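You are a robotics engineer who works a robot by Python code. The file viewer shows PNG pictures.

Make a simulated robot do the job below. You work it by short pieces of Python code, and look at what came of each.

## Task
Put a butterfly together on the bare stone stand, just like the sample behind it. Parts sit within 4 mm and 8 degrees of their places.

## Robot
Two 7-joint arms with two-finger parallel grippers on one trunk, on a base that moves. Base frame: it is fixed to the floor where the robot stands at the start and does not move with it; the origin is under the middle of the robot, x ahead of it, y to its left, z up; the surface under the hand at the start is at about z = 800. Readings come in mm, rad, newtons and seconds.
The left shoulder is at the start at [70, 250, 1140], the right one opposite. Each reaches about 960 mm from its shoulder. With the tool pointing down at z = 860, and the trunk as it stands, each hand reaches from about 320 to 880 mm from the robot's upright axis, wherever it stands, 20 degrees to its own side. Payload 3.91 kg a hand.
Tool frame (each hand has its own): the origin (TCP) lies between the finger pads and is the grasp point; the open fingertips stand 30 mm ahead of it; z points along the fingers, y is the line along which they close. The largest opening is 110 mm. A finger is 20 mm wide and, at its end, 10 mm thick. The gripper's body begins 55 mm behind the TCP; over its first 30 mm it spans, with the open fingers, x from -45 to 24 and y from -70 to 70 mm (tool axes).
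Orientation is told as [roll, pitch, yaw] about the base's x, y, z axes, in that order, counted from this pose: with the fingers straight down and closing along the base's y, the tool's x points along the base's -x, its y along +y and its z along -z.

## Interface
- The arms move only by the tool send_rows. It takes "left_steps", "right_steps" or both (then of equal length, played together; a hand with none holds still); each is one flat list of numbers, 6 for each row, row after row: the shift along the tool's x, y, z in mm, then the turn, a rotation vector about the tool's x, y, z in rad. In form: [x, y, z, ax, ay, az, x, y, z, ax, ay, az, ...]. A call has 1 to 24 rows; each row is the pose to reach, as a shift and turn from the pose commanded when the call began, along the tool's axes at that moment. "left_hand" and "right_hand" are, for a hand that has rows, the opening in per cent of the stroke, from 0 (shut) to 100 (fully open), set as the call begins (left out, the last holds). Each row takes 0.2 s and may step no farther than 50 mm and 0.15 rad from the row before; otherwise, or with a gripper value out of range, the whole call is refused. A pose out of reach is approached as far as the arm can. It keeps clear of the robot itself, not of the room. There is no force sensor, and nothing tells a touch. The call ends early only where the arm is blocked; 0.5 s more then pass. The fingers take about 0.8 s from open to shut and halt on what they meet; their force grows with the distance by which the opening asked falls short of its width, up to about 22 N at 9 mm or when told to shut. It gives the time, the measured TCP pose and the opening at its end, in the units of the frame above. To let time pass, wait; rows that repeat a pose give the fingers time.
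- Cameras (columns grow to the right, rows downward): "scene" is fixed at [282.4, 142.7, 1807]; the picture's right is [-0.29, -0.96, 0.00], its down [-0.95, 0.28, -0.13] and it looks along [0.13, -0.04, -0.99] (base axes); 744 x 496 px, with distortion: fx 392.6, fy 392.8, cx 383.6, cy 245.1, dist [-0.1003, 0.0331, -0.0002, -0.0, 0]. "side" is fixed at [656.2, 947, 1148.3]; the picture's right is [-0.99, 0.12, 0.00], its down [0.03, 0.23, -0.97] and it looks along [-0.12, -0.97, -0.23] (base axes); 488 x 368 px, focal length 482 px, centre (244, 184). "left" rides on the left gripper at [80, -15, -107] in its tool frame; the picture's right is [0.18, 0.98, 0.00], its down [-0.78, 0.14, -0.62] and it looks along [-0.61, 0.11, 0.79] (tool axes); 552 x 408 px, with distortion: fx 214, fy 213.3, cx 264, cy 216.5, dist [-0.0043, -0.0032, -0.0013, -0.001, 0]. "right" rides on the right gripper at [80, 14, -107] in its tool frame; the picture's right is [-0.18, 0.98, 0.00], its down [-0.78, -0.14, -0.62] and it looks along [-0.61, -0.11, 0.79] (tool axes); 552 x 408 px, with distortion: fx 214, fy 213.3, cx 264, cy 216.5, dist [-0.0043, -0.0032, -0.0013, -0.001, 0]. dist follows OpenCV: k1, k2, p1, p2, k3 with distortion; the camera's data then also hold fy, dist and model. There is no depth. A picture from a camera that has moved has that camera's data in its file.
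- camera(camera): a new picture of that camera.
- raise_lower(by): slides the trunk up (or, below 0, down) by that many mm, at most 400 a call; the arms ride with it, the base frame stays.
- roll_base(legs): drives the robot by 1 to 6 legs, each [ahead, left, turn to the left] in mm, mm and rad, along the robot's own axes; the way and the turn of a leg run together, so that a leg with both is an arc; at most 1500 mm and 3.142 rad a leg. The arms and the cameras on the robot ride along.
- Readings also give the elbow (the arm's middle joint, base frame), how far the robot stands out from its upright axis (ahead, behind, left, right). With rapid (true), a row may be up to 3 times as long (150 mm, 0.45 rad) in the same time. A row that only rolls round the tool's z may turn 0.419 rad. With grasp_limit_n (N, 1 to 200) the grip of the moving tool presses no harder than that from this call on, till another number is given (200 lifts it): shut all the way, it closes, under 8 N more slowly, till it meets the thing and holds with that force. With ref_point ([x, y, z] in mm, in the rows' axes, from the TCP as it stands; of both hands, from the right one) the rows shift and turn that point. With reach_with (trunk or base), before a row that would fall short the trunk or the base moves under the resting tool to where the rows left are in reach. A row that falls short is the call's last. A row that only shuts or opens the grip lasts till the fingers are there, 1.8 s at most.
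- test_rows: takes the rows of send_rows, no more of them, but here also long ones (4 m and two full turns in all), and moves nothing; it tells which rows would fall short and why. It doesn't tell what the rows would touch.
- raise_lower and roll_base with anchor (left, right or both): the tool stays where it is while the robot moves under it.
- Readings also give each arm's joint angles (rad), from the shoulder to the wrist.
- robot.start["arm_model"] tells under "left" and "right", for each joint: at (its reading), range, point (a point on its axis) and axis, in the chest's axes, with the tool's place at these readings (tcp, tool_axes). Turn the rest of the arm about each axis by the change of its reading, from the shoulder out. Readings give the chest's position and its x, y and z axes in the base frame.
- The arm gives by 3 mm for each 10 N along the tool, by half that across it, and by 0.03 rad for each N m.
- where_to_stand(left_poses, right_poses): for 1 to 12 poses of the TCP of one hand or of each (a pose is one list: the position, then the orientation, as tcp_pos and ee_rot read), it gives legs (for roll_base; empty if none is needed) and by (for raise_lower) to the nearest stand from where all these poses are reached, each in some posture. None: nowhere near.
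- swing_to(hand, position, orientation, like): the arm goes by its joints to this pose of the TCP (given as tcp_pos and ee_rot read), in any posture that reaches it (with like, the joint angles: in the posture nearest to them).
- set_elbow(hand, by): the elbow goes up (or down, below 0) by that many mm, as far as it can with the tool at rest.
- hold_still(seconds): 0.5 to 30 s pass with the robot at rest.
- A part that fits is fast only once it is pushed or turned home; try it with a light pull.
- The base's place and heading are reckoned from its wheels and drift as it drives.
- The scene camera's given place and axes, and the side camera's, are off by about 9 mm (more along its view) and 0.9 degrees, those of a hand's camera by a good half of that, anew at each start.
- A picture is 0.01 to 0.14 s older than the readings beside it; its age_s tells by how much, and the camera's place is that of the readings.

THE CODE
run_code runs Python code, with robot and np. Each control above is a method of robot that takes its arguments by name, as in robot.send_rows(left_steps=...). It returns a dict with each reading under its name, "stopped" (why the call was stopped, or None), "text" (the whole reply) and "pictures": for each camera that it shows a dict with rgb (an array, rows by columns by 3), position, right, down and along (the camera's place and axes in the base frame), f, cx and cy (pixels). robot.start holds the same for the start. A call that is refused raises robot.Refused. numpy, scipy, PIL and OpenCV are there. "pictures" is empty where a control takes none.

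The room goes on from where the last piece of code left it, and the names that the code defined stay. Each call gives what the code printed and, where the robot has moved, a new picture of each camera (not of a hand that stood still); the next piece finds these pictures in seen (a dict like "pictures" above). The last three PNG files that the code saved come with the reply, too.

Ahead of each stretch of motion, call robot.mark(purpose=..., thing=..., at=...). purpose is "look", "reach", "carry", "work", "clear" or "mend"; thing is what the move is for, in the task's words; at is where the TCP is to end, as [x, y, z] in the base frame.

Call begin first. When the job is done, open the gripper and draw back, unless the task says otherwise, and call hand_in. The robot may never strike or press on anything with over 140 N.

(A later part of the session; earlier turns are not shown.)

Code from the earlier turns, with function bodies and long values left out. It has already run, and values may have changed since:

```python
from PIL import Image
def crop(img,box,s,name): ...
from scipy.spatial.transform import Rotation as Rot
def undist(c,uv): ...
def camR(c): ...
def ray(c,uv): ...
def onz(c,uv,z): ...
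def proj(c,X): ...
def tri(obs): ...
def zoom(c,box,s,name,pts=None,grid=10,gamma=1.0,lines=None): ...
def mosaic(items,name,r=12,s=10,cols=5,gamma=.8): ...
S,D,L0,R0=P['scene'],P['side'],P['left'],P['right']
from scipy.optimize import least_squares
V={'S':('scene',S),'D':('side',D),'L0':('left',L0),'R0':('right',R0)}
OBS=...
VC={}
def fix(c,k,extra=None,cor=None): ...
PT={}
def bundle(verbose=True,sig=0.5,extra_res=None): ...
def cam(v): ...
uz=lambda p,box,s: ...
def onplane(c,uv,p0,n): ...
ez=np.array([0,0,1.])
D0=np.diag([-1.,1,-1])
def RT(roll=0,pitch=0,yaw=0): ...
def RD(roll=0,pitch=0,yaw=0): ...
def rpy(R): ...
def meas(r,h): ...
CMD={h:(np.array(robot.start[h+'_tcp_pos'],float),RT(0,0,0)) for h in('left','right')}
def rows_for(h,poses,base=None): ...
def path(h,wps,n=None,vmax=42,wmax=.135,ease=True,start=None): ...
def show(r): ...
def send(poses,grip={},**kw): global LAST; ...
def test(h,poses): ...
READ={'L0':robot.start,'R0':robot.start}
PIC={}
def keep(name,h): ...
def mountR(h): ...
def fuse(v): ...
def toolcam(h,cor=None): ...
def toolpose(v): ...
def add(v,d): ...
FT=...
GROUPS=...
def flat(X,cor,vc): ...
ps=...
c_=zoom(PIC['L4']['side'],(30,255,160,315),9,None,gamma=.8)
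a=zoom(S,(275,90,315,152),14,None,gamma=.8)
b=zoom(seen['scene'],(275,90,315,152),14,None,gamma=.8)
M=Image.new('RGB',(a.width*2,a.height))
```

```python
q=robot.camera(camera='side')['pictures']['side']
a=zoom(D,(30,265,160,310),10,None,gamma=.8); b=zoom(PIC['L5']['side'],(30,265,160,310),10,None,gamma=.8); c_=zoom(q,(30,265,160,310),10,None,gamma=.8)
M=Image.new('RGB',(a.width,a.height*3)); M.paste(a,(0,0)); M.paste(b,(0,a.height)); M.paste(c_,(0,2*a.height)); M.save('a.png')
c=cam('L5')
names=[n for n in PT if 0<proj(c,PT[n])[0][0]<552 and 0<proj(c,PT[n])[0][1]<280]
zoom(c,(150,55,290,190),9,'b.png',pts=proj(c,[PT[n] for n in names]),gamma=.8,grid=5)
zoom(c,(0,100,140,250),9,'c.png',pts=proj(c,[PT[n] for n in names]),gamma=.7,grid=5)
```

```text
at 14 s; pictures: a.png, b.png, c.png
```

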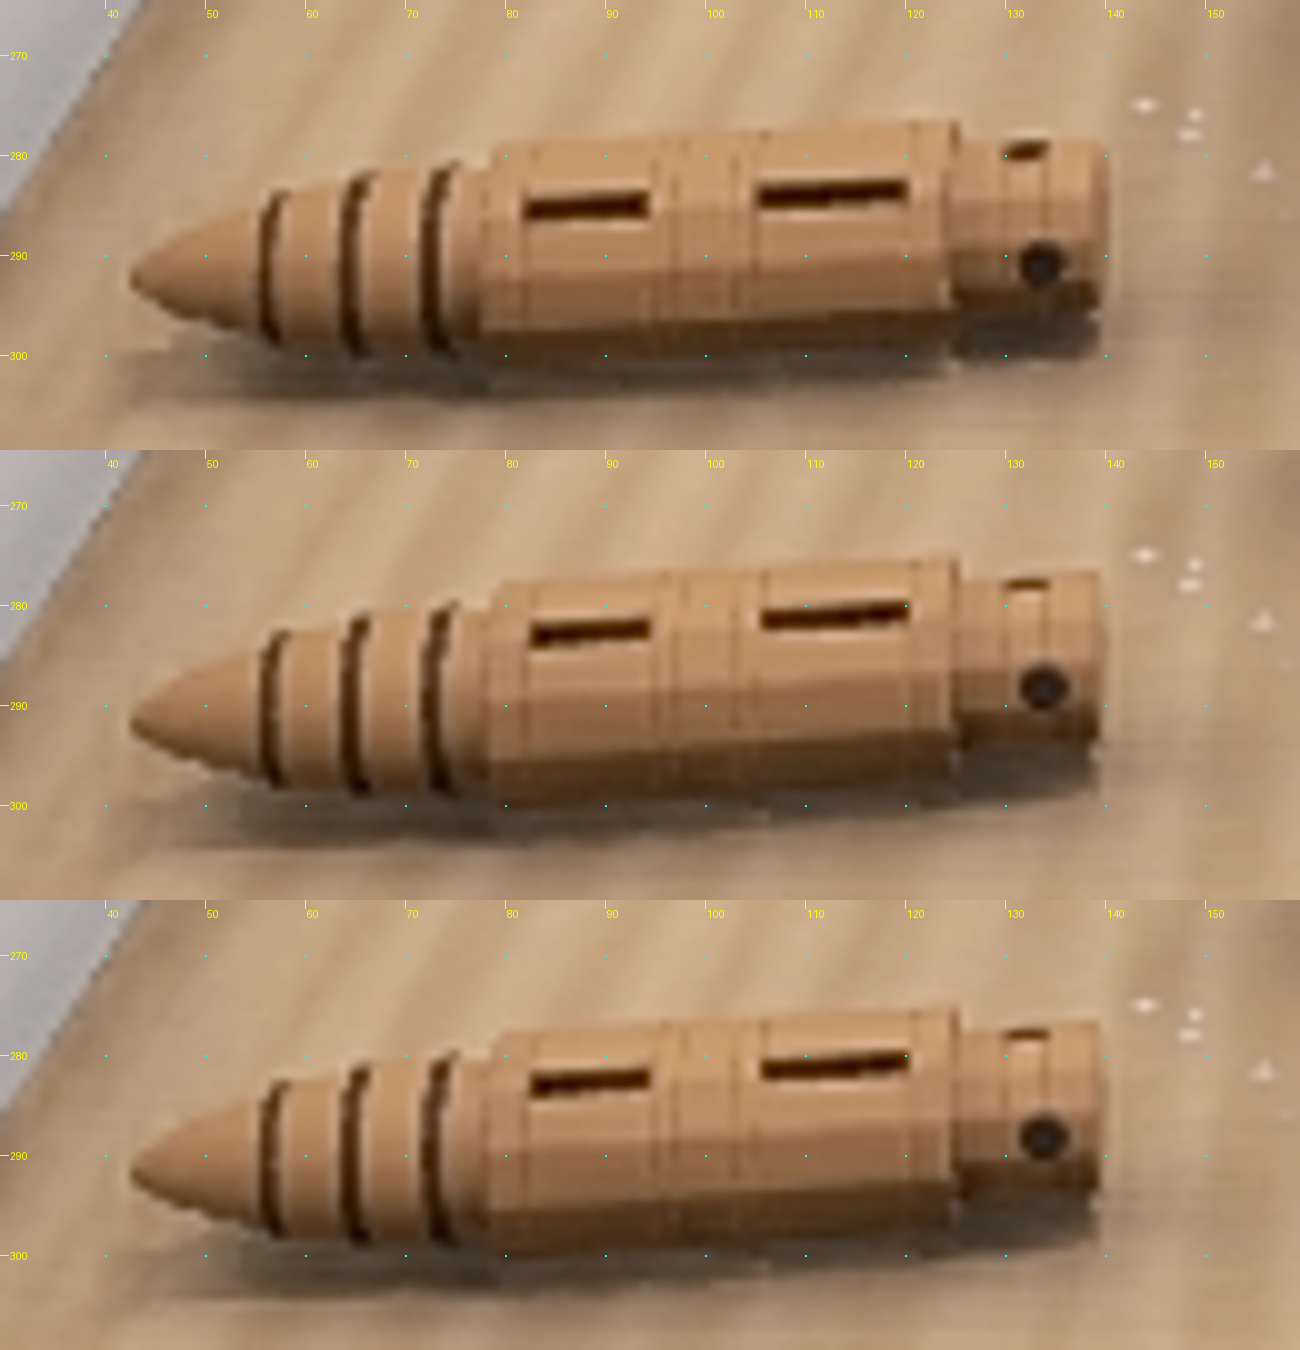

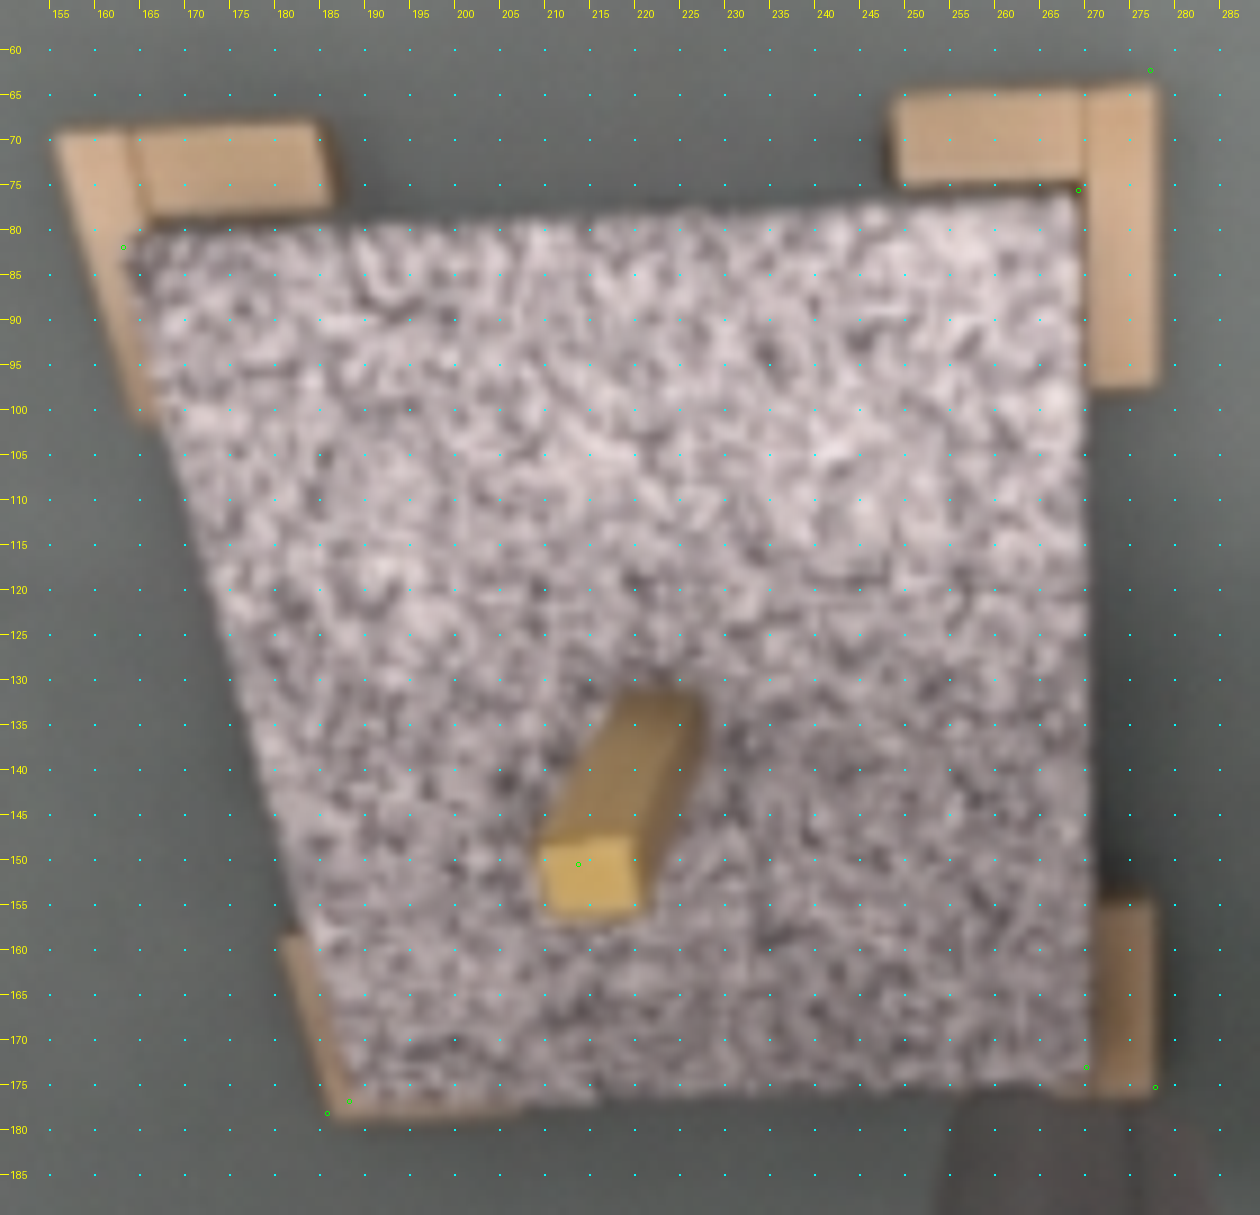

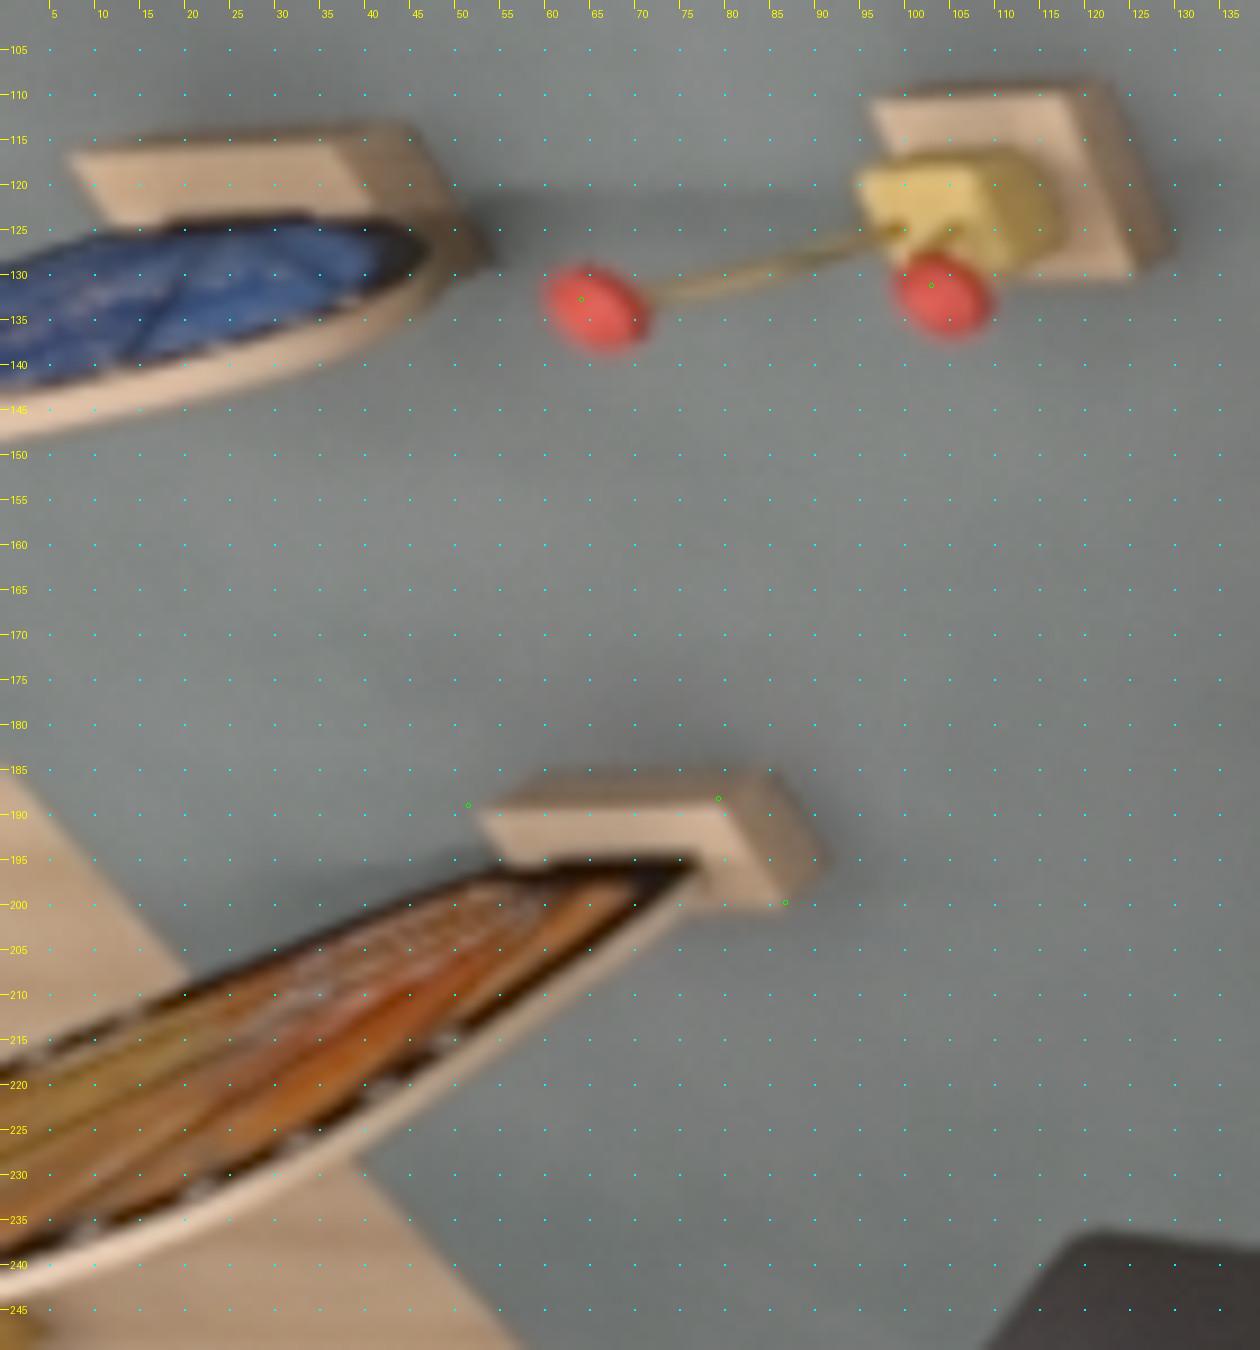

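```python
add('L5',{'brNL':(278.2,63.8),'brFL':(278,176.6),'brFR':(186.3,179.3),'stNL':(269.5,76.2),'stNR':(162.3,81),'post':(215.1,152.3),'ballR':(65.7,133.8),'ballL':(104.2,132.4),
'hOR_NR':(52.2,189.6),'hOR_NL':(79.7,188.7),'hOR_FL':(87,200.7)})
OBS['brNR']={'L5':(155.4,69),'S':(398,263.3)}; GROUPS[1].append('brNR')
OBS['hBR_NR']={'L5':(7,116.4),'S':(457.3,229)}
OBS['hBR_NL']={'L5':(36,115.3),'S':(444.6,233.6),'D':(306.5,219.8)}
OBS['hAN_NR']={'L5':(95.9,110.6),'S':(421.3,241.7)}
OBS['hAN_NL']={'L5':(117.7,109.6),'S':(412.2,244.6),'D':(318.2,233.2)}
OBS['hAN_FL']={'L5':(126,130.7),'D':(309.3,233.7)}
GROUPS[3]+=['hBR_NR','hBR_NL','hAN_NR','hAN_NL','hAN_FL']
FT['left'].append(((0,0,30),(266.5,187.5)));FT['left'].pop()
c=cam('L5')
zoom(c,(375,85,505,230),9,'a.png',pts=proj(c,[PT[n] for n in PT if n[0]=='h']),gamma=.7,grid=5)
s=bundle(extra_res=flat)
print(VC)
```

```text
scene [-0.2 -1.   5.9] [-0.004  0.004  0.001]
side [ 0.1 -1.2  6.1] [-0.008 -0.001 -0.006]
left [-2.6  1.1  2.7] [0.003 0.003 0.001]
right [-4.6 -5.9 -3.7] [0.008 0.    0.001]
matFL [666.6 465.2 805.7] {'S': (-0.2, 0.3), 'L0': (-0.1, 0.3), 'L2': (0.1, 0.0)}
matNL [328.8 457.7 805.9] {'S': (-0.1, -0.3), 'L0': (0.1, -0.3), 'D': (-0.3, 0.2)}
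matFR [ 680.9 -173.   805.7] {'R0': (0.0, -0.1), 'D': (-0.2, -0.2), 'L2': (-0.0, 0.1)}
brFR [469.8  83.2 814.9] {'S': (-0.4, -0.2), 'R0': (-0.1, 0.2), 'D': (-0.3, -0.1), 'L0': (0.0, -0.5), 'L1': (-0.1, -0.0), 'L5': (0.1, -0.2)}
brFL [467.4 200.5 814.7] {'S': (0.0, 0.3), 'L0': (-0.1, 0.3), 'D': (-0.1, -0.1), 'L1': (0.0, 0.2), 'L5': (0.2, -0.2)}
brNL [350.5 197.3 814.7] {'S': (-0.1, -0.0), 'D': (0.2, -0.2), 'L1': (0.1, -0.1), 'L5': (-0.1, -0.0)}
stFL [457.4 190.6 827.7] {'S': (-0.1, -0.1), 'L0': (0.0, 0.3), 'D': (0.5, 0.2), 'L1': (-0.2, 0.5)}
stFR [461.   92.  828.1] {'S': (0.1, -1.2), 'L0': (0.1, -0.4), 'D': (0.1, 0.5), 'L1': (0.1, 0.0)}
stNL [359.4 189.  827.7] {'S': (0.1, 0.3), 'D': (0.3, -0.3), 'L1': (0.2, 0.0), 'L5': (0.1, 0.1)}
stNR [361.9  89.8 827.8] {'S': (0.6, -0.3), 'D': (1.1, -0.2), 'L5': (0.1, 0.2)}
post [410.3 140.5 879.6] {'S': (-0.0, 0.0), 'L0': (0.1, 0.3), 'D': (-0.1, 0.0), 'L1': (-0.4, -0.1), 'L5': (-0.2, -0.2)}
stail [518.3 142.8 883.2] {'S': (0.5, -0.2), 'R0': (0.3, -0.3), 'L0': (-0.2, -0.1), 'D': (-1.3, 0.5)}
sballR [651.8 127.5 937.4] {'S': (0.0, -0.1), 'R0': (0.0, -0.0)}
sballL [650.9 163.4 937. ] {'S': (-0.0, 0.3), 'R0': (-0.0, 0.1)}
ballR [398.4   2.2 860.8] {'S': (-0.1, 0.1), 'D': (-0.1, 0.1), 'L5': (-0.1, 0.0)}
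ballL [397.7  38.1 860.5] {'S': (-0.1, 0.1), 'D': (-0.2, -0.0), 'L5': (-0.0, -0.0)}
hOL_NL [381.2 368.8 818. ] {'L0': (0.2, -0.0), 'S': (-0.5, 0.2), 'D': (0.1, -0.6), 'L1': (0.2, 0.1)}
hOL_NR [382.3 332.  818.2] {'L0': (-0.1, -0.1), 'S': (-0.4, -0.1)}
hOL_FL [398.8 369.4 818.2] {'L0': (-0.3, -0.2), 'D': (-0.2, -0.2), 'L1': (0.1, -0.4)}
hOL_FR [399.8 332.3 818.3] {'L0': (-0.3, -0.1), 'D': (-0.0, -0.1), 'L1': (0.0, -0.3)}
hBL_NR [471.3 341.7 818.3] {'L0': (0.2, 0.1), 'S': (0.3, -0.0)}
hBL_NL [470.3 373.6 818.4] {'L0': (-0.4, 0.4), 'D': (0.5, 0.2)}
hBL_FR [489.5 342.3 818.4] {'L0': (0.5, -0.1), 'D': (-0.1, 0.1), 'S': (0.3, 0.2), 'L1': (0.1, 0.2)}
hOR_NL [480.4 -58.4 818.2] {'R0': (0.0, -0.1), 'S': (0.1, -0.1), 'L5': (0.0, 0.1)}
hOR_NR [481.2 -95.7 818.2] {'R0': (0.1, -0.1), 'S': (-0.0, -0.1), 'L5': (-0.1, 0.0)}
hOR_FL [498.6 -58.  818.4] {'R0': (0.1, 0.1), 'S': (0.4, -0.1), 'L5': (0.1, -0.2)}
ssFR [655.7  98.6 827.8] {'R0': (0.0, -0.0), 'D': (-0.0, -0.0)}
ssNR [555.4  92.4 827.8] {'R0': (0.0, 0.5), 'D': (0.9, -0.0)}
speck1 [730.  153.7 798.1] {'S': (0.0, -0.0), 'R0': (-0.0, -0.0), 'D': (0.1, 0.0), 'L1': (0.1, 0.0)}
ssFL [652.7 196.  828. ] {'L1': (-0.1, 0.2), 'D': (-0.0, 0.4)}
btail [874.5 237.4 815. ] {'S': (-0.1, 0.2), 'D': (0.1, -0.2), 'L1': (-0.5, 0.1), 'L2': (0.3, 0.3), 'L3': (-0.2, -0.3)}
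bhole [741.  235.1 827.6] {'S': (0.4, 0.2), 'D': (-0.1, 0.1), 'R0': (0.0, 0.1), 'L1': (0.1, -0.1), 'L2': (-0.0, 0.1)}
sl1 [757.4 246.4 827.6] {'D': (-0.0, -0.1), 'L1': (-0.1, -0.2), 'L2': (-0.3, -0.3), 'L3': (0.2, 0.2)}
sl2 [779.7 246.8 827.5] {'D': (-0.1, -0.1), 'L1': (0.1, -0.1), 'L2': (-0.1, 0.1), 'L3': (0.1, -0.0)}
sl3 [795.4 247.1 827.6] {'D': (0.0, -0.1), 'L1': (-0.0, -0.1), 'L2': (-0.2, -0.2), 'L3': (0.1, 0.1)}
sl4 [813.9 247.5 827.5] {'D': (-0.1, -0.0), 'L1': (0.3, -0.1), 'L2': (-0.1, 0.3), 'L3': (0.1, -0.1)}
sr1 [757.7 224.4 827.6] {'L2': (-0.1, -0.1), 'R0': (0.1, -0.2), 'L3': (0.2, 0.0)}
sr2 [780.1 224.8 827.6] {'L2': (0.0, -0.0), 'R0': (0.0, -0.0), 'L3': (-0.0, 0.0)}
sr3 [795.9 225.  827.7] {'L2': (-0.0, -0.3), 'R0': (-0.2, -0.3), 'L3': (-0.0, 0.1)}
sr4 [814.4 225.2 827.7] {'L2': (0.2, -0.1), 'R0': (-0.2, -0.1), 'L3': (-0.2, 0.0)}
brNR [353.   80.8 814.7] {'L5': (-0.1, -0.0), 'S': (-0.4, -0.1)}
hBR_NR [391.4 -89.7 818.2] {'L5': (-0.1, 0.2), 'S': (-0.1, 0.4)}
hBR_NL [390.6 -56.5 818.5] {'L5': (0.2, -0.3), 'S': (0.4, -0.2), 'D': (-0.3, 0.2)}
hAN_NR [387.7   8.7 818.2] {'L5': (-0.2, 0.1), 'S': (-0.4, 0.1)}
hAN_NL [387.2  32.  818.2] {'L5': (-0.1, 0.2), 'S': (-0.0, 0.0), 'D': (0.3, 0.1)}
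hAN_FL [407.9  32.5 818.4] {'L5': (0.1, -0.3), 'D': (-0.5, -0.0)}
{'L0': array([-0.254, -0.111, -0.325,  0.001, -0.   ,  0.   ]), 'R0': array([ 0.452, -0.07 , -0.085,  0.001,  0.001,  0.001]), 'L1': array([ 0.282, -0.22 ,  0.126, -0.   ,  0.001,  0.001]), 'L2': array([-0.176, -0.076,  0.242, -0.   , -0.001,  0.001]), 'L3': array([ 0.309, -0.013, -0.679,  0.   ,  0.001, -0.001]), 'L4': array([ 0., -0., -0., -0., -0.,  0.]), 'L5': array([-0.175, -0.372, -0.054,  0.001, -0.   , -0.   ])}
at 14 s; pictures: a.png
```

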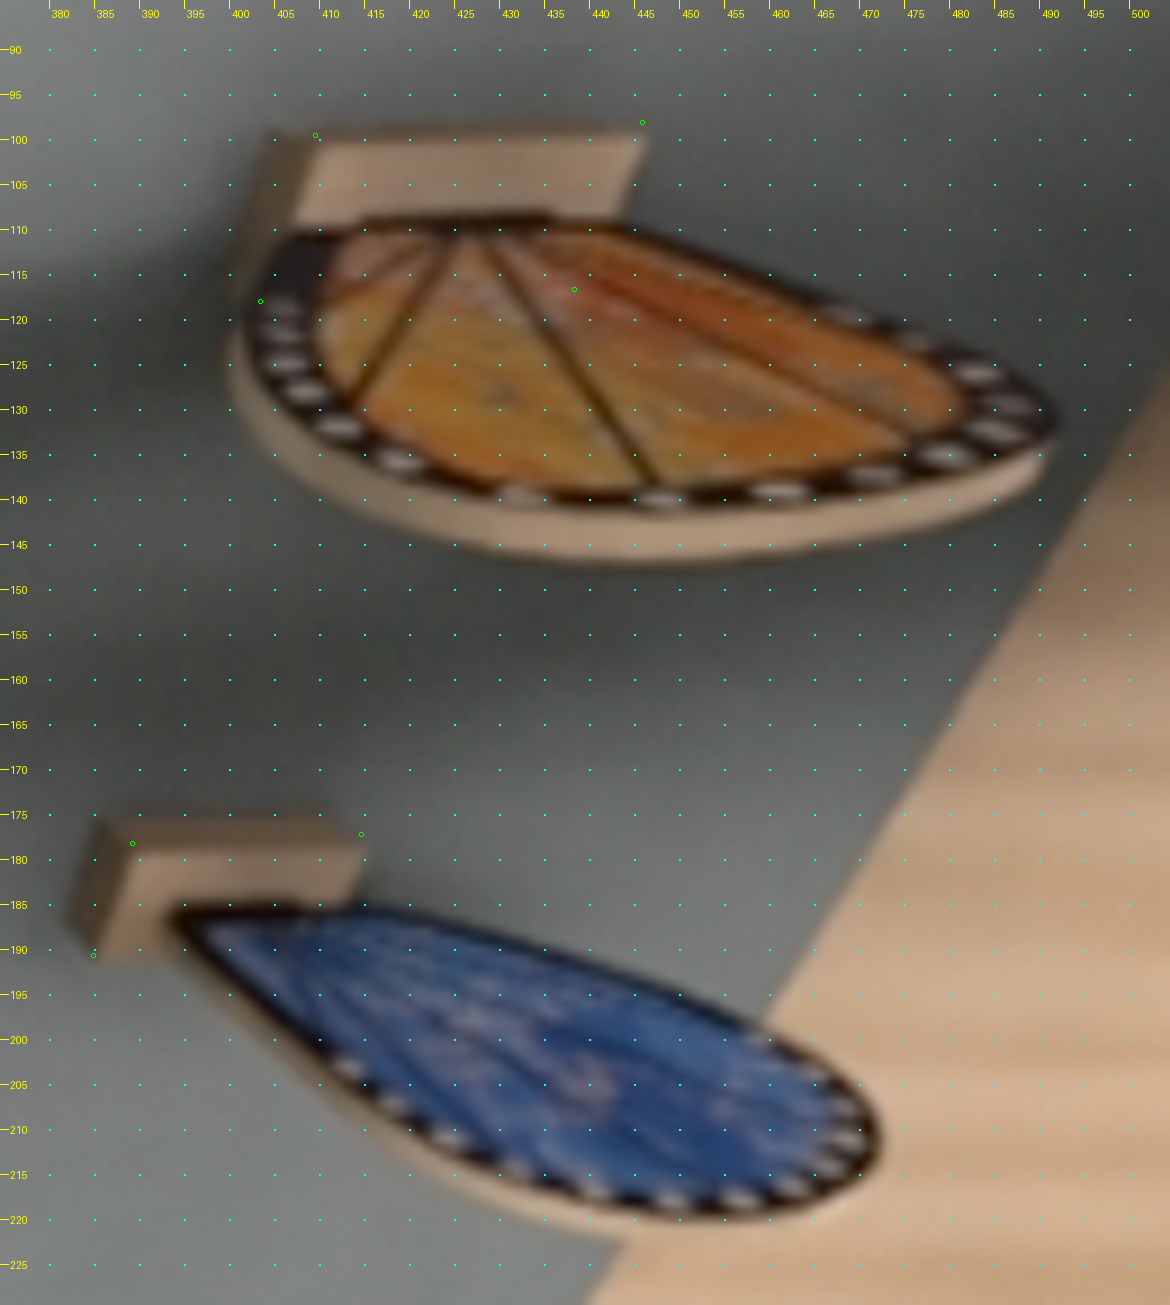

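```python
add('L5',{'hOL_NR':(409.7,100),'hOL_NL':(446.7,99.3),'hBL_NR':(389.3,179),'hBL_NL':(415.3,178.3),'hBL_FR':(385.2,191.3)})
s=bundle(verbose=False,extra_res=flat); cS,cD=cam('S'),cam('D')
# body frame: x to head, z up, origin on axis over the post hole
o=np.mean([PT[n] for n in('sl2','sl3','sr2','sr3')],0); o[2]=815.2
a=(PT['sl1']+PT['sr1']-PT['sl4']-PT['sr4']); a[2]=0; a/=np.linalg.norm(a)
Rb=np.array([a,np.cross(ez,a),ez]).T
for n in ['sl1','sl2','sl3','sl4','sr1','sr2','sr3','sr4','bhole','btail']: print(n,(PT[n]-o)@Rb)
BM={'sl1':(30.2,-10.98,12.4),'sl2':(7.85,-10.98,12.4),'sl3':(-7.85,-10.98,12.4),'sl4':(-26.35,-10.98,12.4),'bhole':(46.8,0,12.4),'btail':(-86.7,0,0)}
for i in '1234': x,y,z=BM['sl'+i]; BM['sr'+i]=(x,-y,z)
def fitpose(model,obs,p0,R0_,sp=20,sr=.3,sig=.3,verbose=True):
    sp=np.ones(3)*sp; sr=np.ones(3)*sr
    def f(x):
        R=R0_@Rot.from_rotvec(x[3:]).as_matrix(); p=p0+R0_@x[:3]; r=[]
        for c,d in obs: r.append((proj(c,np.array([model[n] for n in d],float)@R.T+p)-np.array(list(d.values()))).ravel()/sig)
        return np.concatenate(r+[x[:3]/sp,x[3:]/sr])
    s=least_squares(f,np.zeros(6)); x=s.x
    if verbose: print('res',(s.fun[:-6]*sig).round(1),'\n sd',np.sqrt(np.diag(np.linalg.inv(s.jac.T@s.jac))).round(3))
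    return p0+R0_@x[:3],R0_@Rot.from_rotvec(x[3:]).as_matrix()
eul=lambda R:Rot.from_matrix(R).as_euler('xyz',degrees=True).round(2)
print(o,eul(Rb))
pb,Rb2=fitpose(BM,[(cD,{'sl1':(120.3,280.4),'sl2':(105.5,281.3),'sl3':(94.4,282.2),'sl4':(82.4,283),'bhole':(132,278),'btail':(42.2,291.8)}),
 (cS,{'bhole':(300,137),'btail':(286.8,95.8),'sl1':(294.2,132.4),'sl2':(292.2,125.5),'sl3':(290.2,120.2),'sl4':(288.4,114.3)})],o,Rb)
print(pb,eul(Rb2))
```

```text
sl1 [ 30.184 -10.972  12.334]
sl2 [  7.927 -11.037  12.288]
sl3 [ -7.833 -11.024  12.342]
sl4 [-26.269 -11.127  12.28 ]
sr1 [30.277 11.022 12.408]
sr2 [ 7.824 11.037 12.376]
sr3 [-7.917 11.023 12.5  ]
sr4 [-26.401  11.176  12.473]
bhole [46.774  0.055 12.353]
btail [-86.713   0.021  -0.191]
[787.768 235.92  815.2  ] [   0.      0.   -179.05]
res [ 0.1  0.1 -0.2  0.2  0.2 -0.  -0.4  0.  -0.  -0.2  0.2 -0.   0.2  0.4 -0.1  0.2  0.1  0.4 -0.2 -0.2  0.1 -0.1  0.  -0.3] 
 sd [0.185 0.486 0.297 0.031 0.005 0.007]
[788.058 233.104 815.467] [  -9.27   -0.33 -178.  ]
at 14 s; pictures: none, as the robot has not moved
```

```python
Rg=RD(-6,0,-178.1); pg=pb-Rg@[0,0,18]
robot.mark(purpose='mend',thing='butterfly body',at=pg.round(0).tolist())
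OFF={'left':np.array([.8,-1.0,.7]),'right':np.zeros(3)}   # true minus commanded
ps=path('left',[([485,235,1010],RD(0,0,-46)),([610,275,1032],RD(0,0,-92)),([735,265,1015],RD(-2,0,-138)),(pg-Rg@[0,0,70]-OFF['left'],Rg)],vmax=46,wmax=.145,n=23)
print(len(ps),pg)
t=test('left',ps)
if 'every row' in t['text']: r=send({'left':ps},{'left':44}); print(r['left_elbow'])
```

```text
23 [788.12  231.223 833.368]
every row is in reach
left [788.2 225.4 903.6] [  -6.19   -0.11 -178.08] w 48.6 meas-cmd [0.6 0.5 1.3] [0.18 0.12 0.02] q [1.471, 0.347, -1.468, 0.859, 1.363, -1.613, -2.602]
right [ 575.4  -59.9 1065.8] [-0.17  0.11  0.06] w 110.1 meas-cmd [ 1.3 -2.1  0.9] [-0.17  0.11  0.06] q [1.504, 0.38, -1.169, 1.669, -1.602, 1.951, -1.873]
stopped None t 19.4 chest [5.9, 1.1, 1137.8]
[452.6, 364.8, 1103.6]
at 19 s; pictures: scene, left, side
```

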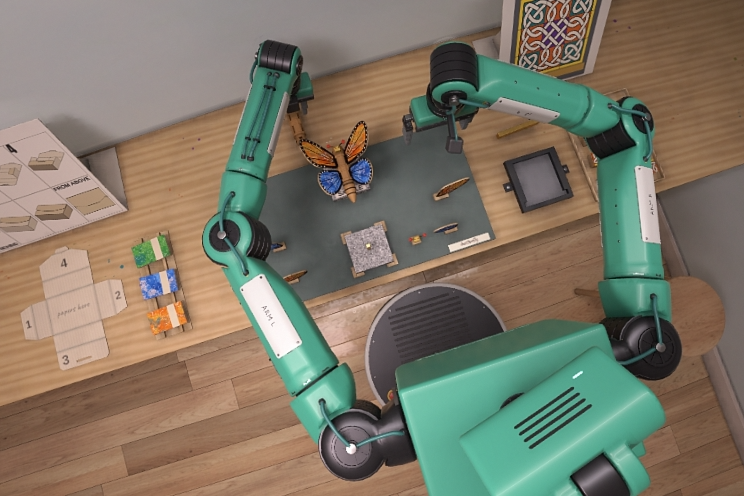

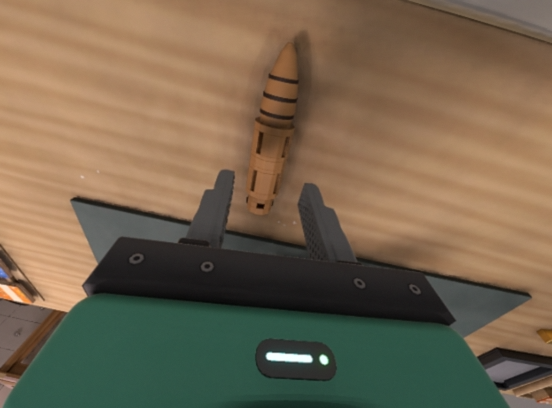

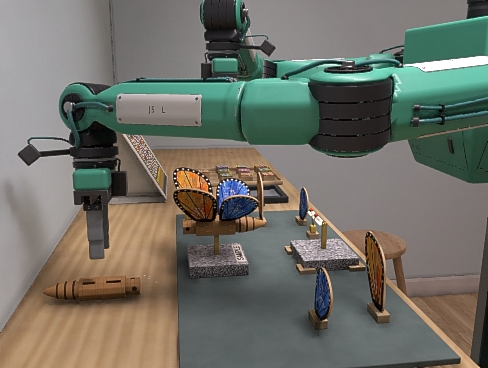

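```python
keep('L6','left'); fuse('L6'); c=cam('L6')
zoom(c,(235,108,310,225),12,'a.png',pts=proj(c,np.array(list(BM.values()))@Rb2.T+pb),gamma=.7,grid=5)
mosaic([(c,proj(c,X)[0],'') for X in (PT['matFL'],PT['matFR'],pb+Rb2@BM['btail'])],'b.png',r=16,s=10,cols=4,gamma=.6)
```

```text
L6 mount [  81.641  -14.785 -106.189] [[0.1761, 0.9844, -0.0024], [-0.7767, 0.1375, -0.6147], [-0.6048, 0.1101, 0.7887]] 0.025
at 19 s; pictures: a.png, b.png
```

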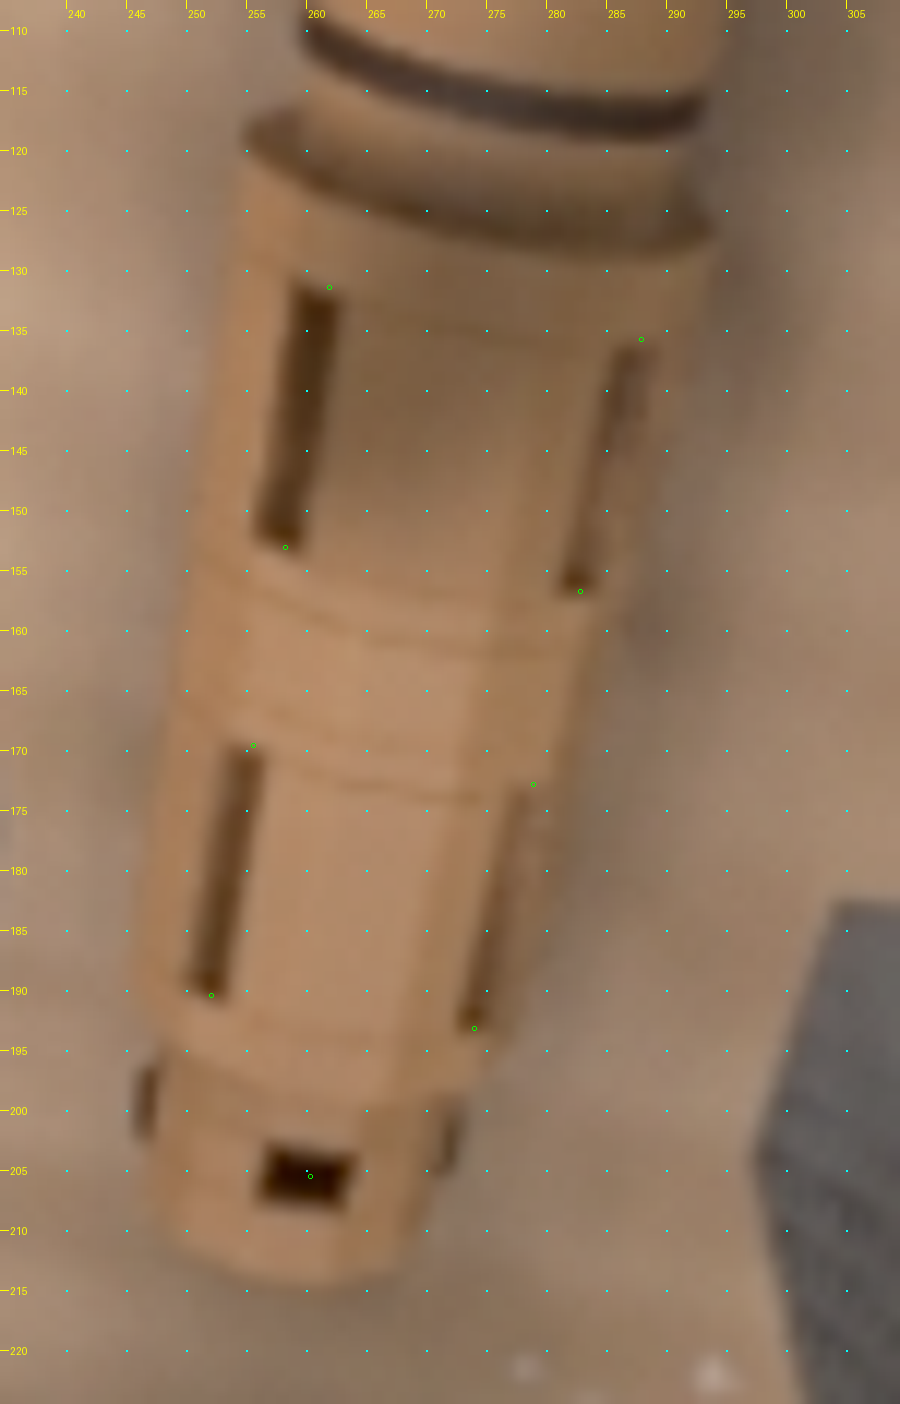

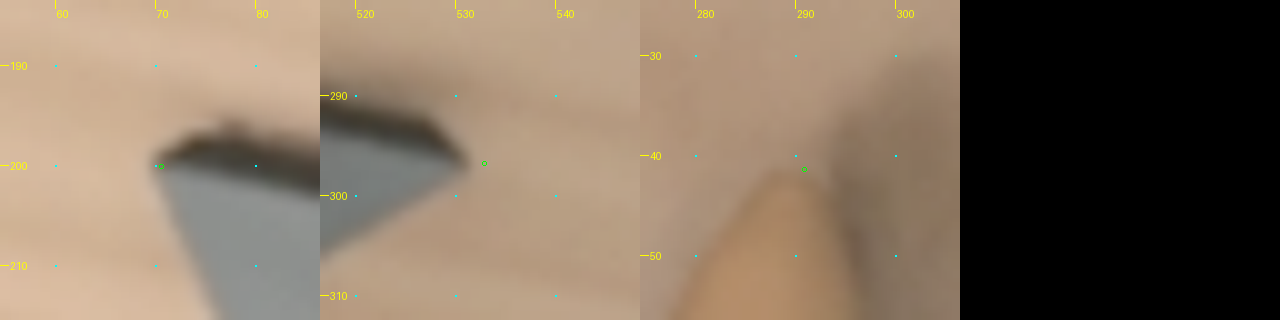

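```python
B6={'sl1':(251.6,190.8),'sl2':(254.8,169.8),'sl3':(257.5,153.2),'sl4':(261,131.6),'sr1':(273.7,193.6),'sr2':(278.6,173.1),'sr3':(282.4,157.2),'sr4':(287.4,136.2),'bhole':(259.9,205.5),'btail':(289.8,41.3)}
pb6,Rb6=fitpose(BM,[(c,B6)],pb,Rb2,sp=1,sr=(.05,.005,.02)); print(pb6,eul(Rb6))
pt,Rt=toolpose('L6'); print(pt,pt-CMD['left'][0])
pg=pb6-Rg@[0,0,18]; tgt=pg-(pt-CMD['left'][0])+[0,0,.6]; print(tgt)
r=send({'left':path('left',[(tgt,Rg)],n=4)})
r=send({'left':[CMD['left']]*3},{'left':0})
if r['left_gripper_width']>25:
    r=send({'left':path('left',[(tgt+[0,0,30],Rg)],n=5)})
```

```text
res [ 0.  -0.1  0.2  0.   0.1  0.1  0.1  0.  -0.  -0.1 -0.1  0.  -0.2 -0.1 -0.2 -0.2  0.1  0.3  0.1  0.1] 
 sd [0.129 0.234 0.324 0.019 0.004 0.003]
[787.956 233.399 815.976] [  -8.24   -0.19 -177.74]
[789.162 225.431 903.076] [1.599 0.521 0.791]
[786.419 230.998 833.686]
left [787.1 232.1 835.5] [  -6.07    0.   -178.08] w 48.6 meas-cmd [0.7 1.1 1.8] [0.07 0.   0.02] q [1.381, 0.335, -1.487, 0.813, 1.332, -1.511, -2.621]
right [ 575.6  -60.  1065.6] [-0.17  0.11  0.06] w 110.1 meas-cmd [ 1.5 -2.2  0.7] [-0.17  0.11  0.06] q [1.499, 0.38, -1.173, 1.67, -1.607, 1.948, -1.873]
stopped None t 21.3 chest [4.9, 0.5, 1141.6]
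left [786.4 231.  834.8] [  -6.07   -0.11 -177.96] w 33.7 meas-cmd [-0.   0.   1.1] [0.07 0.12 0.14] q [1.381, 0.333, -1.485, 0.808, 1.333, -1.513, -2.625]
right [ 575.5  -60.  1065.6] [-0.17  0.11  0.06] w 110.1 meas-cmd [ 1.4 -2.2  0.7] [-0.17  0.11  0.06] q [1.499, 0.38, -1.173, 1.67, -1.607, 1.948, -1.873]
stopped None t 22.3 chest [4.8, 0.5, 1141.6]
left [787.2 229.9 865.5] [  -6.07   -0.23 -178.08] w 33.7 meas-cmd [ 0.8 -1.1  1.8] [0.07 0.23 0.02] q [1.414, 0.347, -1.468, 0.841, 1.339, -1.56, -2.613]
right [ 575.7  -60.  1065.6] [-0.17  0.11  0.06] w 110.1 meas-cmd [ 1.6 -2.2  0.7] [-0.17  0.11  0.06] q [1.499, 0.38, -1.173, 1.67, -1.607, 1.948, -1.873]
stopped None t 23.7 chest [5.0, 0.5, 1141.6]
at 24 s; pictures: scene, left, side
```

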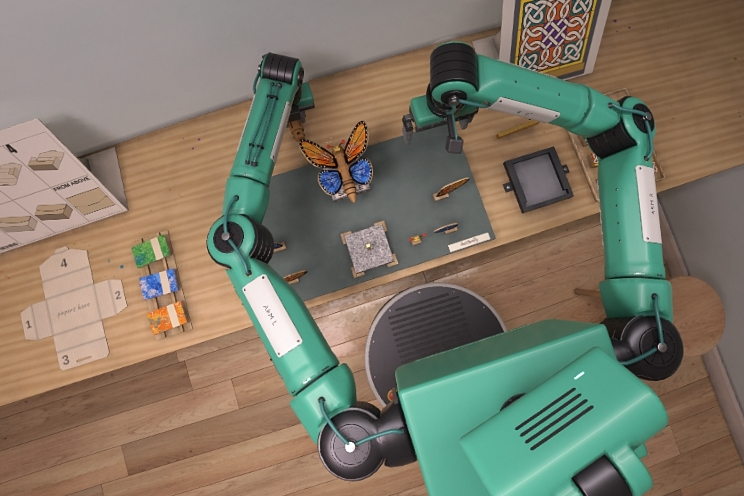

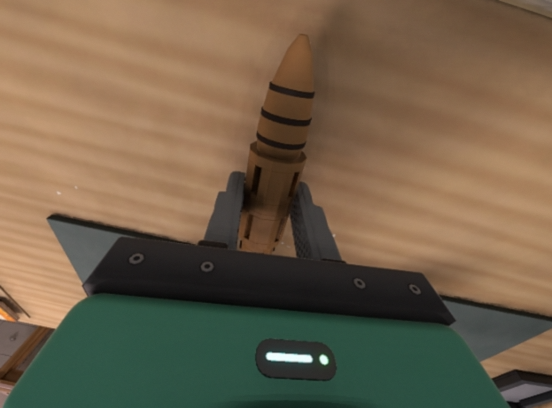

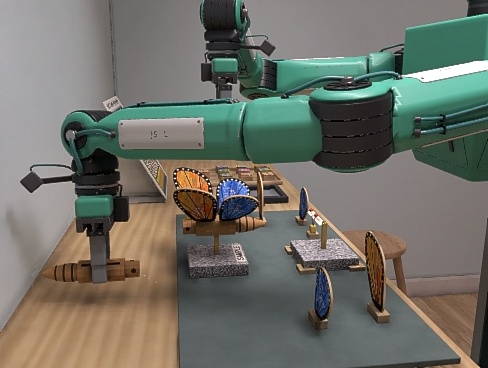

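```python
keep('L7','left'); fuse('L7'); c=cam('L7'); pt,Rt=toolpose('L7')
tl=toolcam('left')
Rbt=Rg.T@Rb6; pbt=np.array([0,0,18.8])
zoom(c,(225,135,320,258),11,'a.png',pts=proj(tl,np.array(list(BM.values()))@Rbt.T+pbt),gamma=.55,grid=5)
zoom(c,(245,25,330,165),9,'b.png',pts=proj(tl,np.array(list(BM.values()))@Rbt.T+pbt),gamma=.6,grid=5)
zoom(seen['side'],(30,235,160,300),10,'c.png',gamma=.7,grid=5)
```

```text
L7 mount [  81.088  -16.176 -105.104] [[0.1753, 0.9845, -0.0017], [-0.7747, 0.1369, -0.6173], [-0.6076, 0.1095, 0.7867]] 0.036
at 24 s; pictures: a.png, b.png, c.png
```

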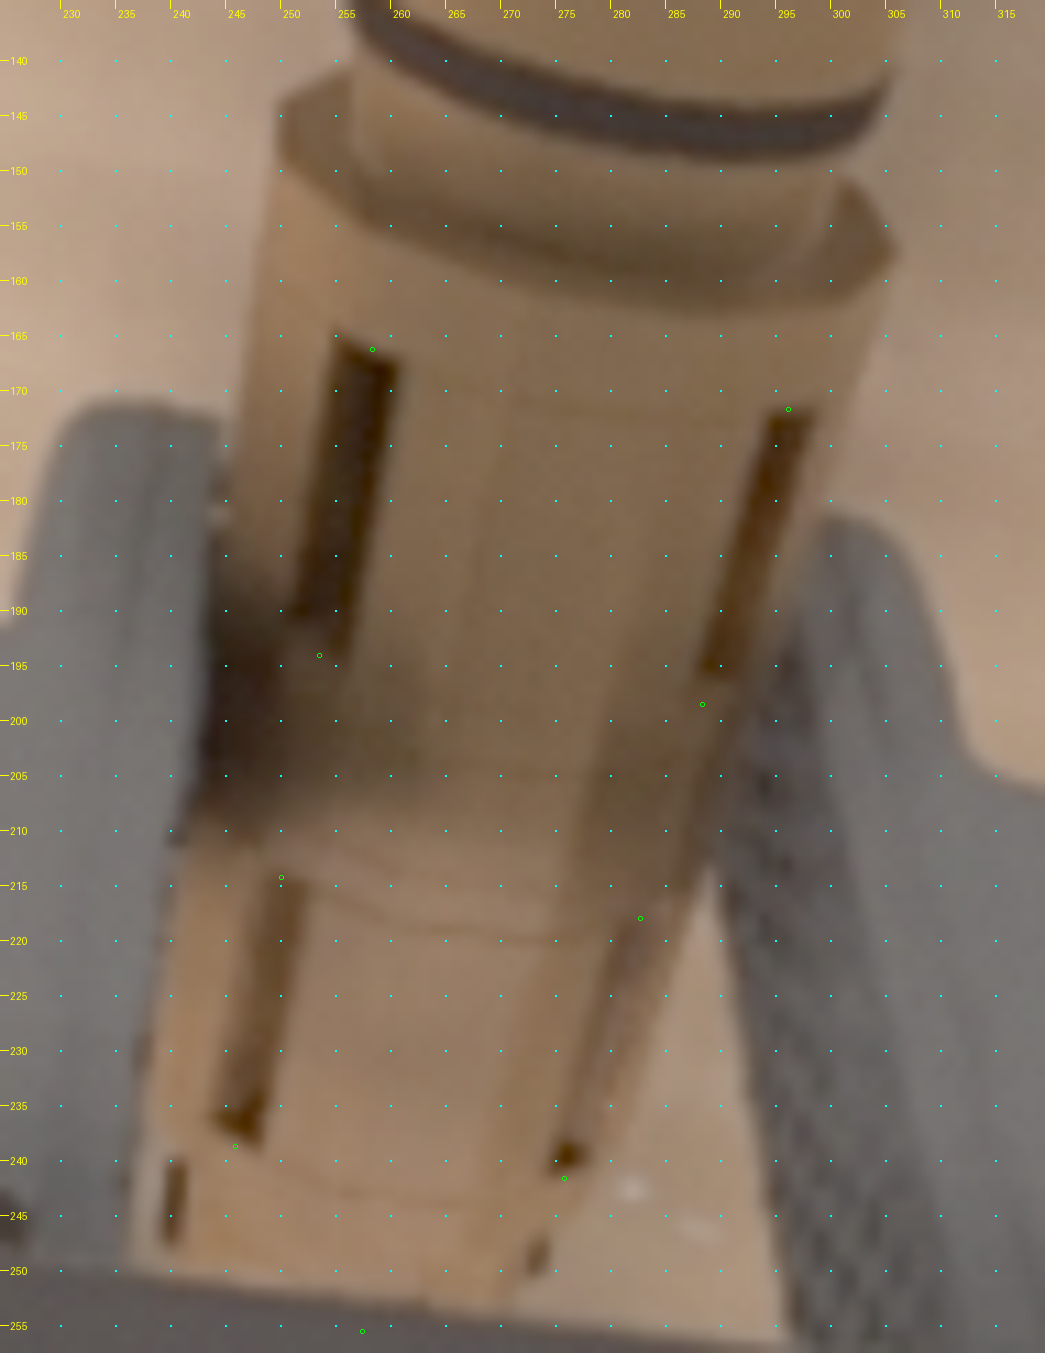

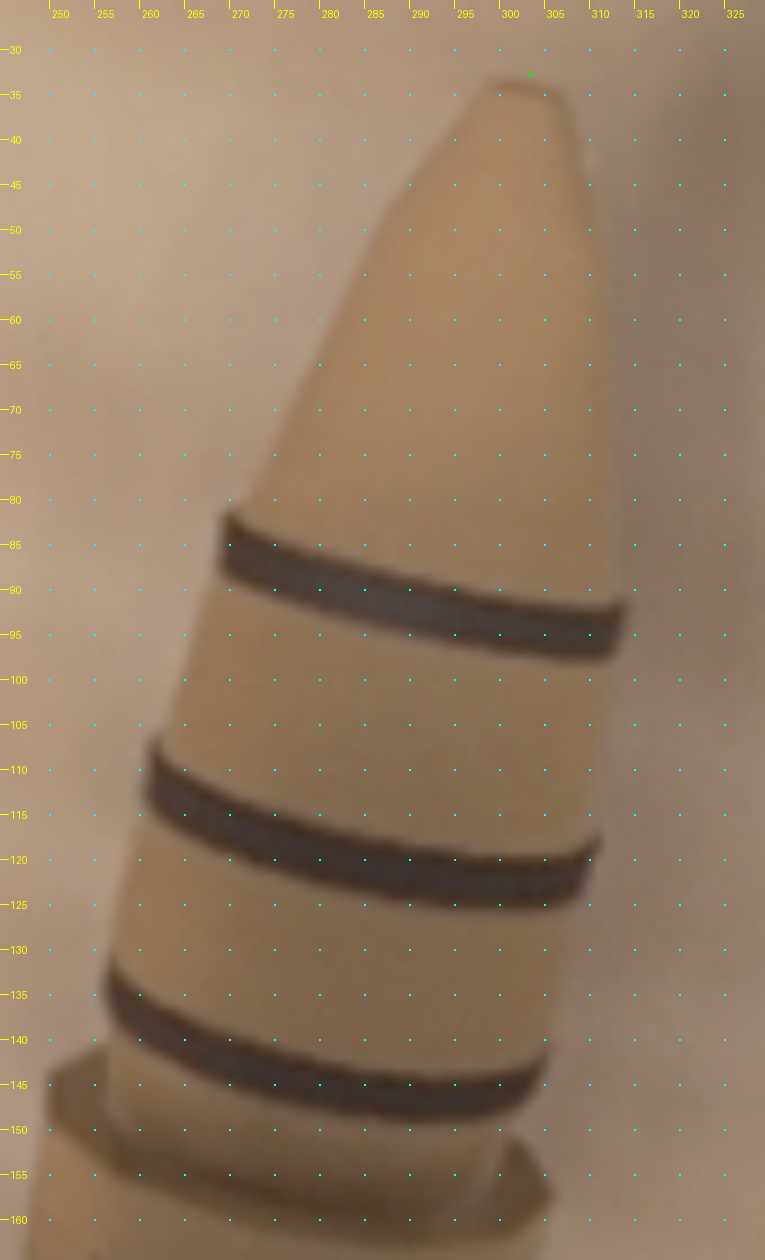

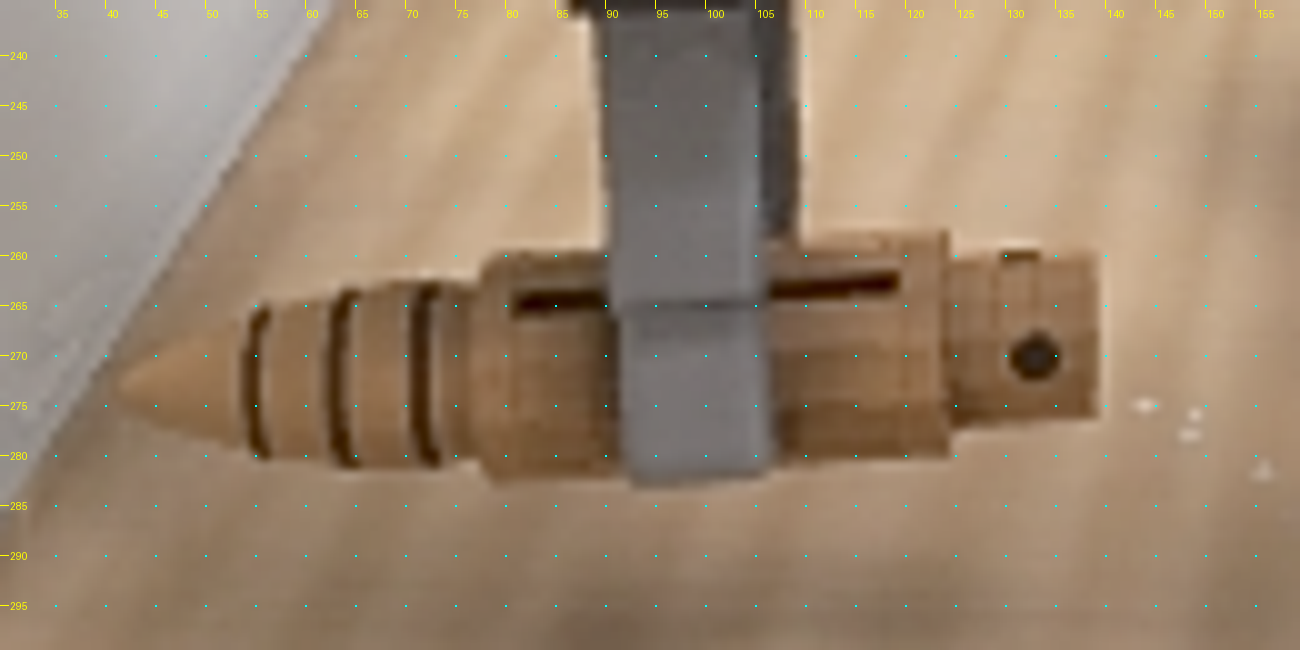

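```python
B7={'sl1':(245.7,238),'sl2':(250.3,213.7),'sl3':(253.3,193.7),'sl4':(258,166.1),'sr1':(275.8,241.3),'sr2':(283,218),'sr4':(296.5,171.7),'btail':(303,33.4)}
B4={'sl1':(244.9,239.3),'sl2':(249.6,215.4),'sl3':(252.6,195),'sl4':(257.1,167.7),'sr1':(275,243.6),'sr2':(282,220),'sr3':(288,200.6),'sr4':(296.4,174.1)}
for B in (B4,B7):
    p_,R_=fitpose(BM,[(tl,B)],np.array([0,0,18.5]),D0,sp=(2,.15,2),sr=(.1,.02,.004)); print(p_,eul(D0@R_))
pbt,Rbt=p_,R_
p_,R_=fitpose(BM,[(c,B7),(cD,{'sl1':(119.2,262.4),'sl4':(80.7,265),'btail':(40.4,273)})],pt+Rt@pbt,Rt@Rbt,sp=(2,1,2),sr=(.1,.02,.02)); print(Rt.T@(p_-pt),eul(D0@Rt.T@R_))
st=np.array([PT[n] for n in('brFL','brFR','brNR','brNL')]); print(st.mean(0))
print(np.degrees(np.arctan2(*(st[0]+st[1]-st[2]-st[3])[[1,0]])),np.degrees(np.arctan2(*(st[0]-st[1]-st[2]+st[3])[[1,0]]))-90)
c5=cam('L5'); top=onz(c5,[(209.4,148.4),(219.8,147.4),(221,156.2),(210.7,157)],879.6); print(top,top.mean(0))
print(onz(c5,[(218.3,131.3),(227.2,131)],827.8))
stc=onz(c5,[(162.3,81),(269.5,76.2),(188.8,177.6),(271.4,175)],827.8); print(stc,stc.mean(0))
```

```text
res [ 0.   0.1 -0.5 -0.1  0.1  0.3  0.4 -0.2  0.  -0.2  0.1  0.1 -0.   0.2 -0.3 -0.1] 
 sd [0.386 0.114 0.484 0.009 0.007 0.003]
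[ 0.203  0.048 16.913] [0.49 0.76 0.09]
res [ 0.2  0.3 -0.2  0.2  0.2  0.1  0.2 -0.1 -0.1  0.  -0.4 -0.3 -0.5 -0.1  0.3 -0. ] 
 sd [0.087 0.107 0.178 0.009 0.005 0.002]
[-0.177  0.075 19.392] [-1.75 -0.23  0.35]
res [ 0.4  0.1 -0.2  0.1  0.2 -0.   0.1 -0.1  0.1  0.1 -0.3 -0.2 -0.6  0.   0.3 -0.4  0.7 -0.1  0.4 -0.3  0.8  0.3] 
 sd [0.077 0.153 0.155 0.011 0.003 0.002]
[-0.077  0.26  19.303] [-0.88 -0.05  0.54]
[410.183 140.454 814.762]
1.362604752859128 1.190829817466465
[[406.931 136.277 879.6  ]
 [406.175 145.33  879.6  ]
 [414.017 145.291 879.6  ]
 [414.634 136.12  879.6  ]] [410.439 140.755 879.6  ]
[[407.473 135.156 827.8  ]
 [407.286 144.554 827.8  ]]
[[361.752  89.835 827.8  ]
 [359.314 188.939 827.8  ]
 [461.042  91.803 827.8  ]
 [458.853 191.423 827.8  ]] [410.24 140.5  827.8 ]
at 24 s; pictures: none, as the robot has not moved
```

```python
POST=np.array([410.25,140.5,879.6]); Rs=Rot.from_euler('z',1.3,degrees=True).as_matrix()
Rbt=D0@Rot.from_euler('xyz',[-1.8,-0.1,0.35],degrees=True).as_matrix(); pbt=np.array([-.15,.07,19.3])
Rp=Rs@Rbt.T; hov=POST+[0,0,16.7+10]-Rp@pbt; print(hov,np.degrees(rpy(Rp)))
robot.mark(purpose='carry',thing='butterfly body',at=[410,140,901])
OFF['left']=np.array([.8,-.5,1.])
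ps1=path('left',[([783,240,940],RD(-4,0,-166)),([735,272,1020],RD(-2,0,-135)),([610,265,1032],RD(0,0,-90)),([485,200,1012],RD(1,0,-42)),([418,146,965],RD(1.8,0,-5)),(hov-OFF['left'],Rp)],vmax=46,wmax=.146,n=24)
print(len(ps1))
t=test('left',ps1[:24])
if len(ps1)<=24 and 'every row' in t['text']: r=send({'left':ps1})
```

```text
[410.149 139.822 925.589] [1.799 0.111 0.953]
24
every row is in reach
left [410.6 140.6 925.1] [1.72 0.11 0.74] w 33.7 meas-cmd [1.3 0.3 0.5] [-0.08  0.   -0.21] q [1.372, 0.728, -1.426, 2.286, 1.464, -1.709, 1.555]
right [ 575.6  -59.7 1065.6] [-0.17  0.11  0.06] w 110.1 meas-cmd [ 1.5 -1.9  0.7] [-0.17  0.11  0.06] q [1.499, 0.379, -1.166, 1.665, -1.607, 1.955, -1.876]
stopped None t 29.7 chest [3.4, 0.6, 1139.1]
at 30 s; pictures: scene, left, side
```

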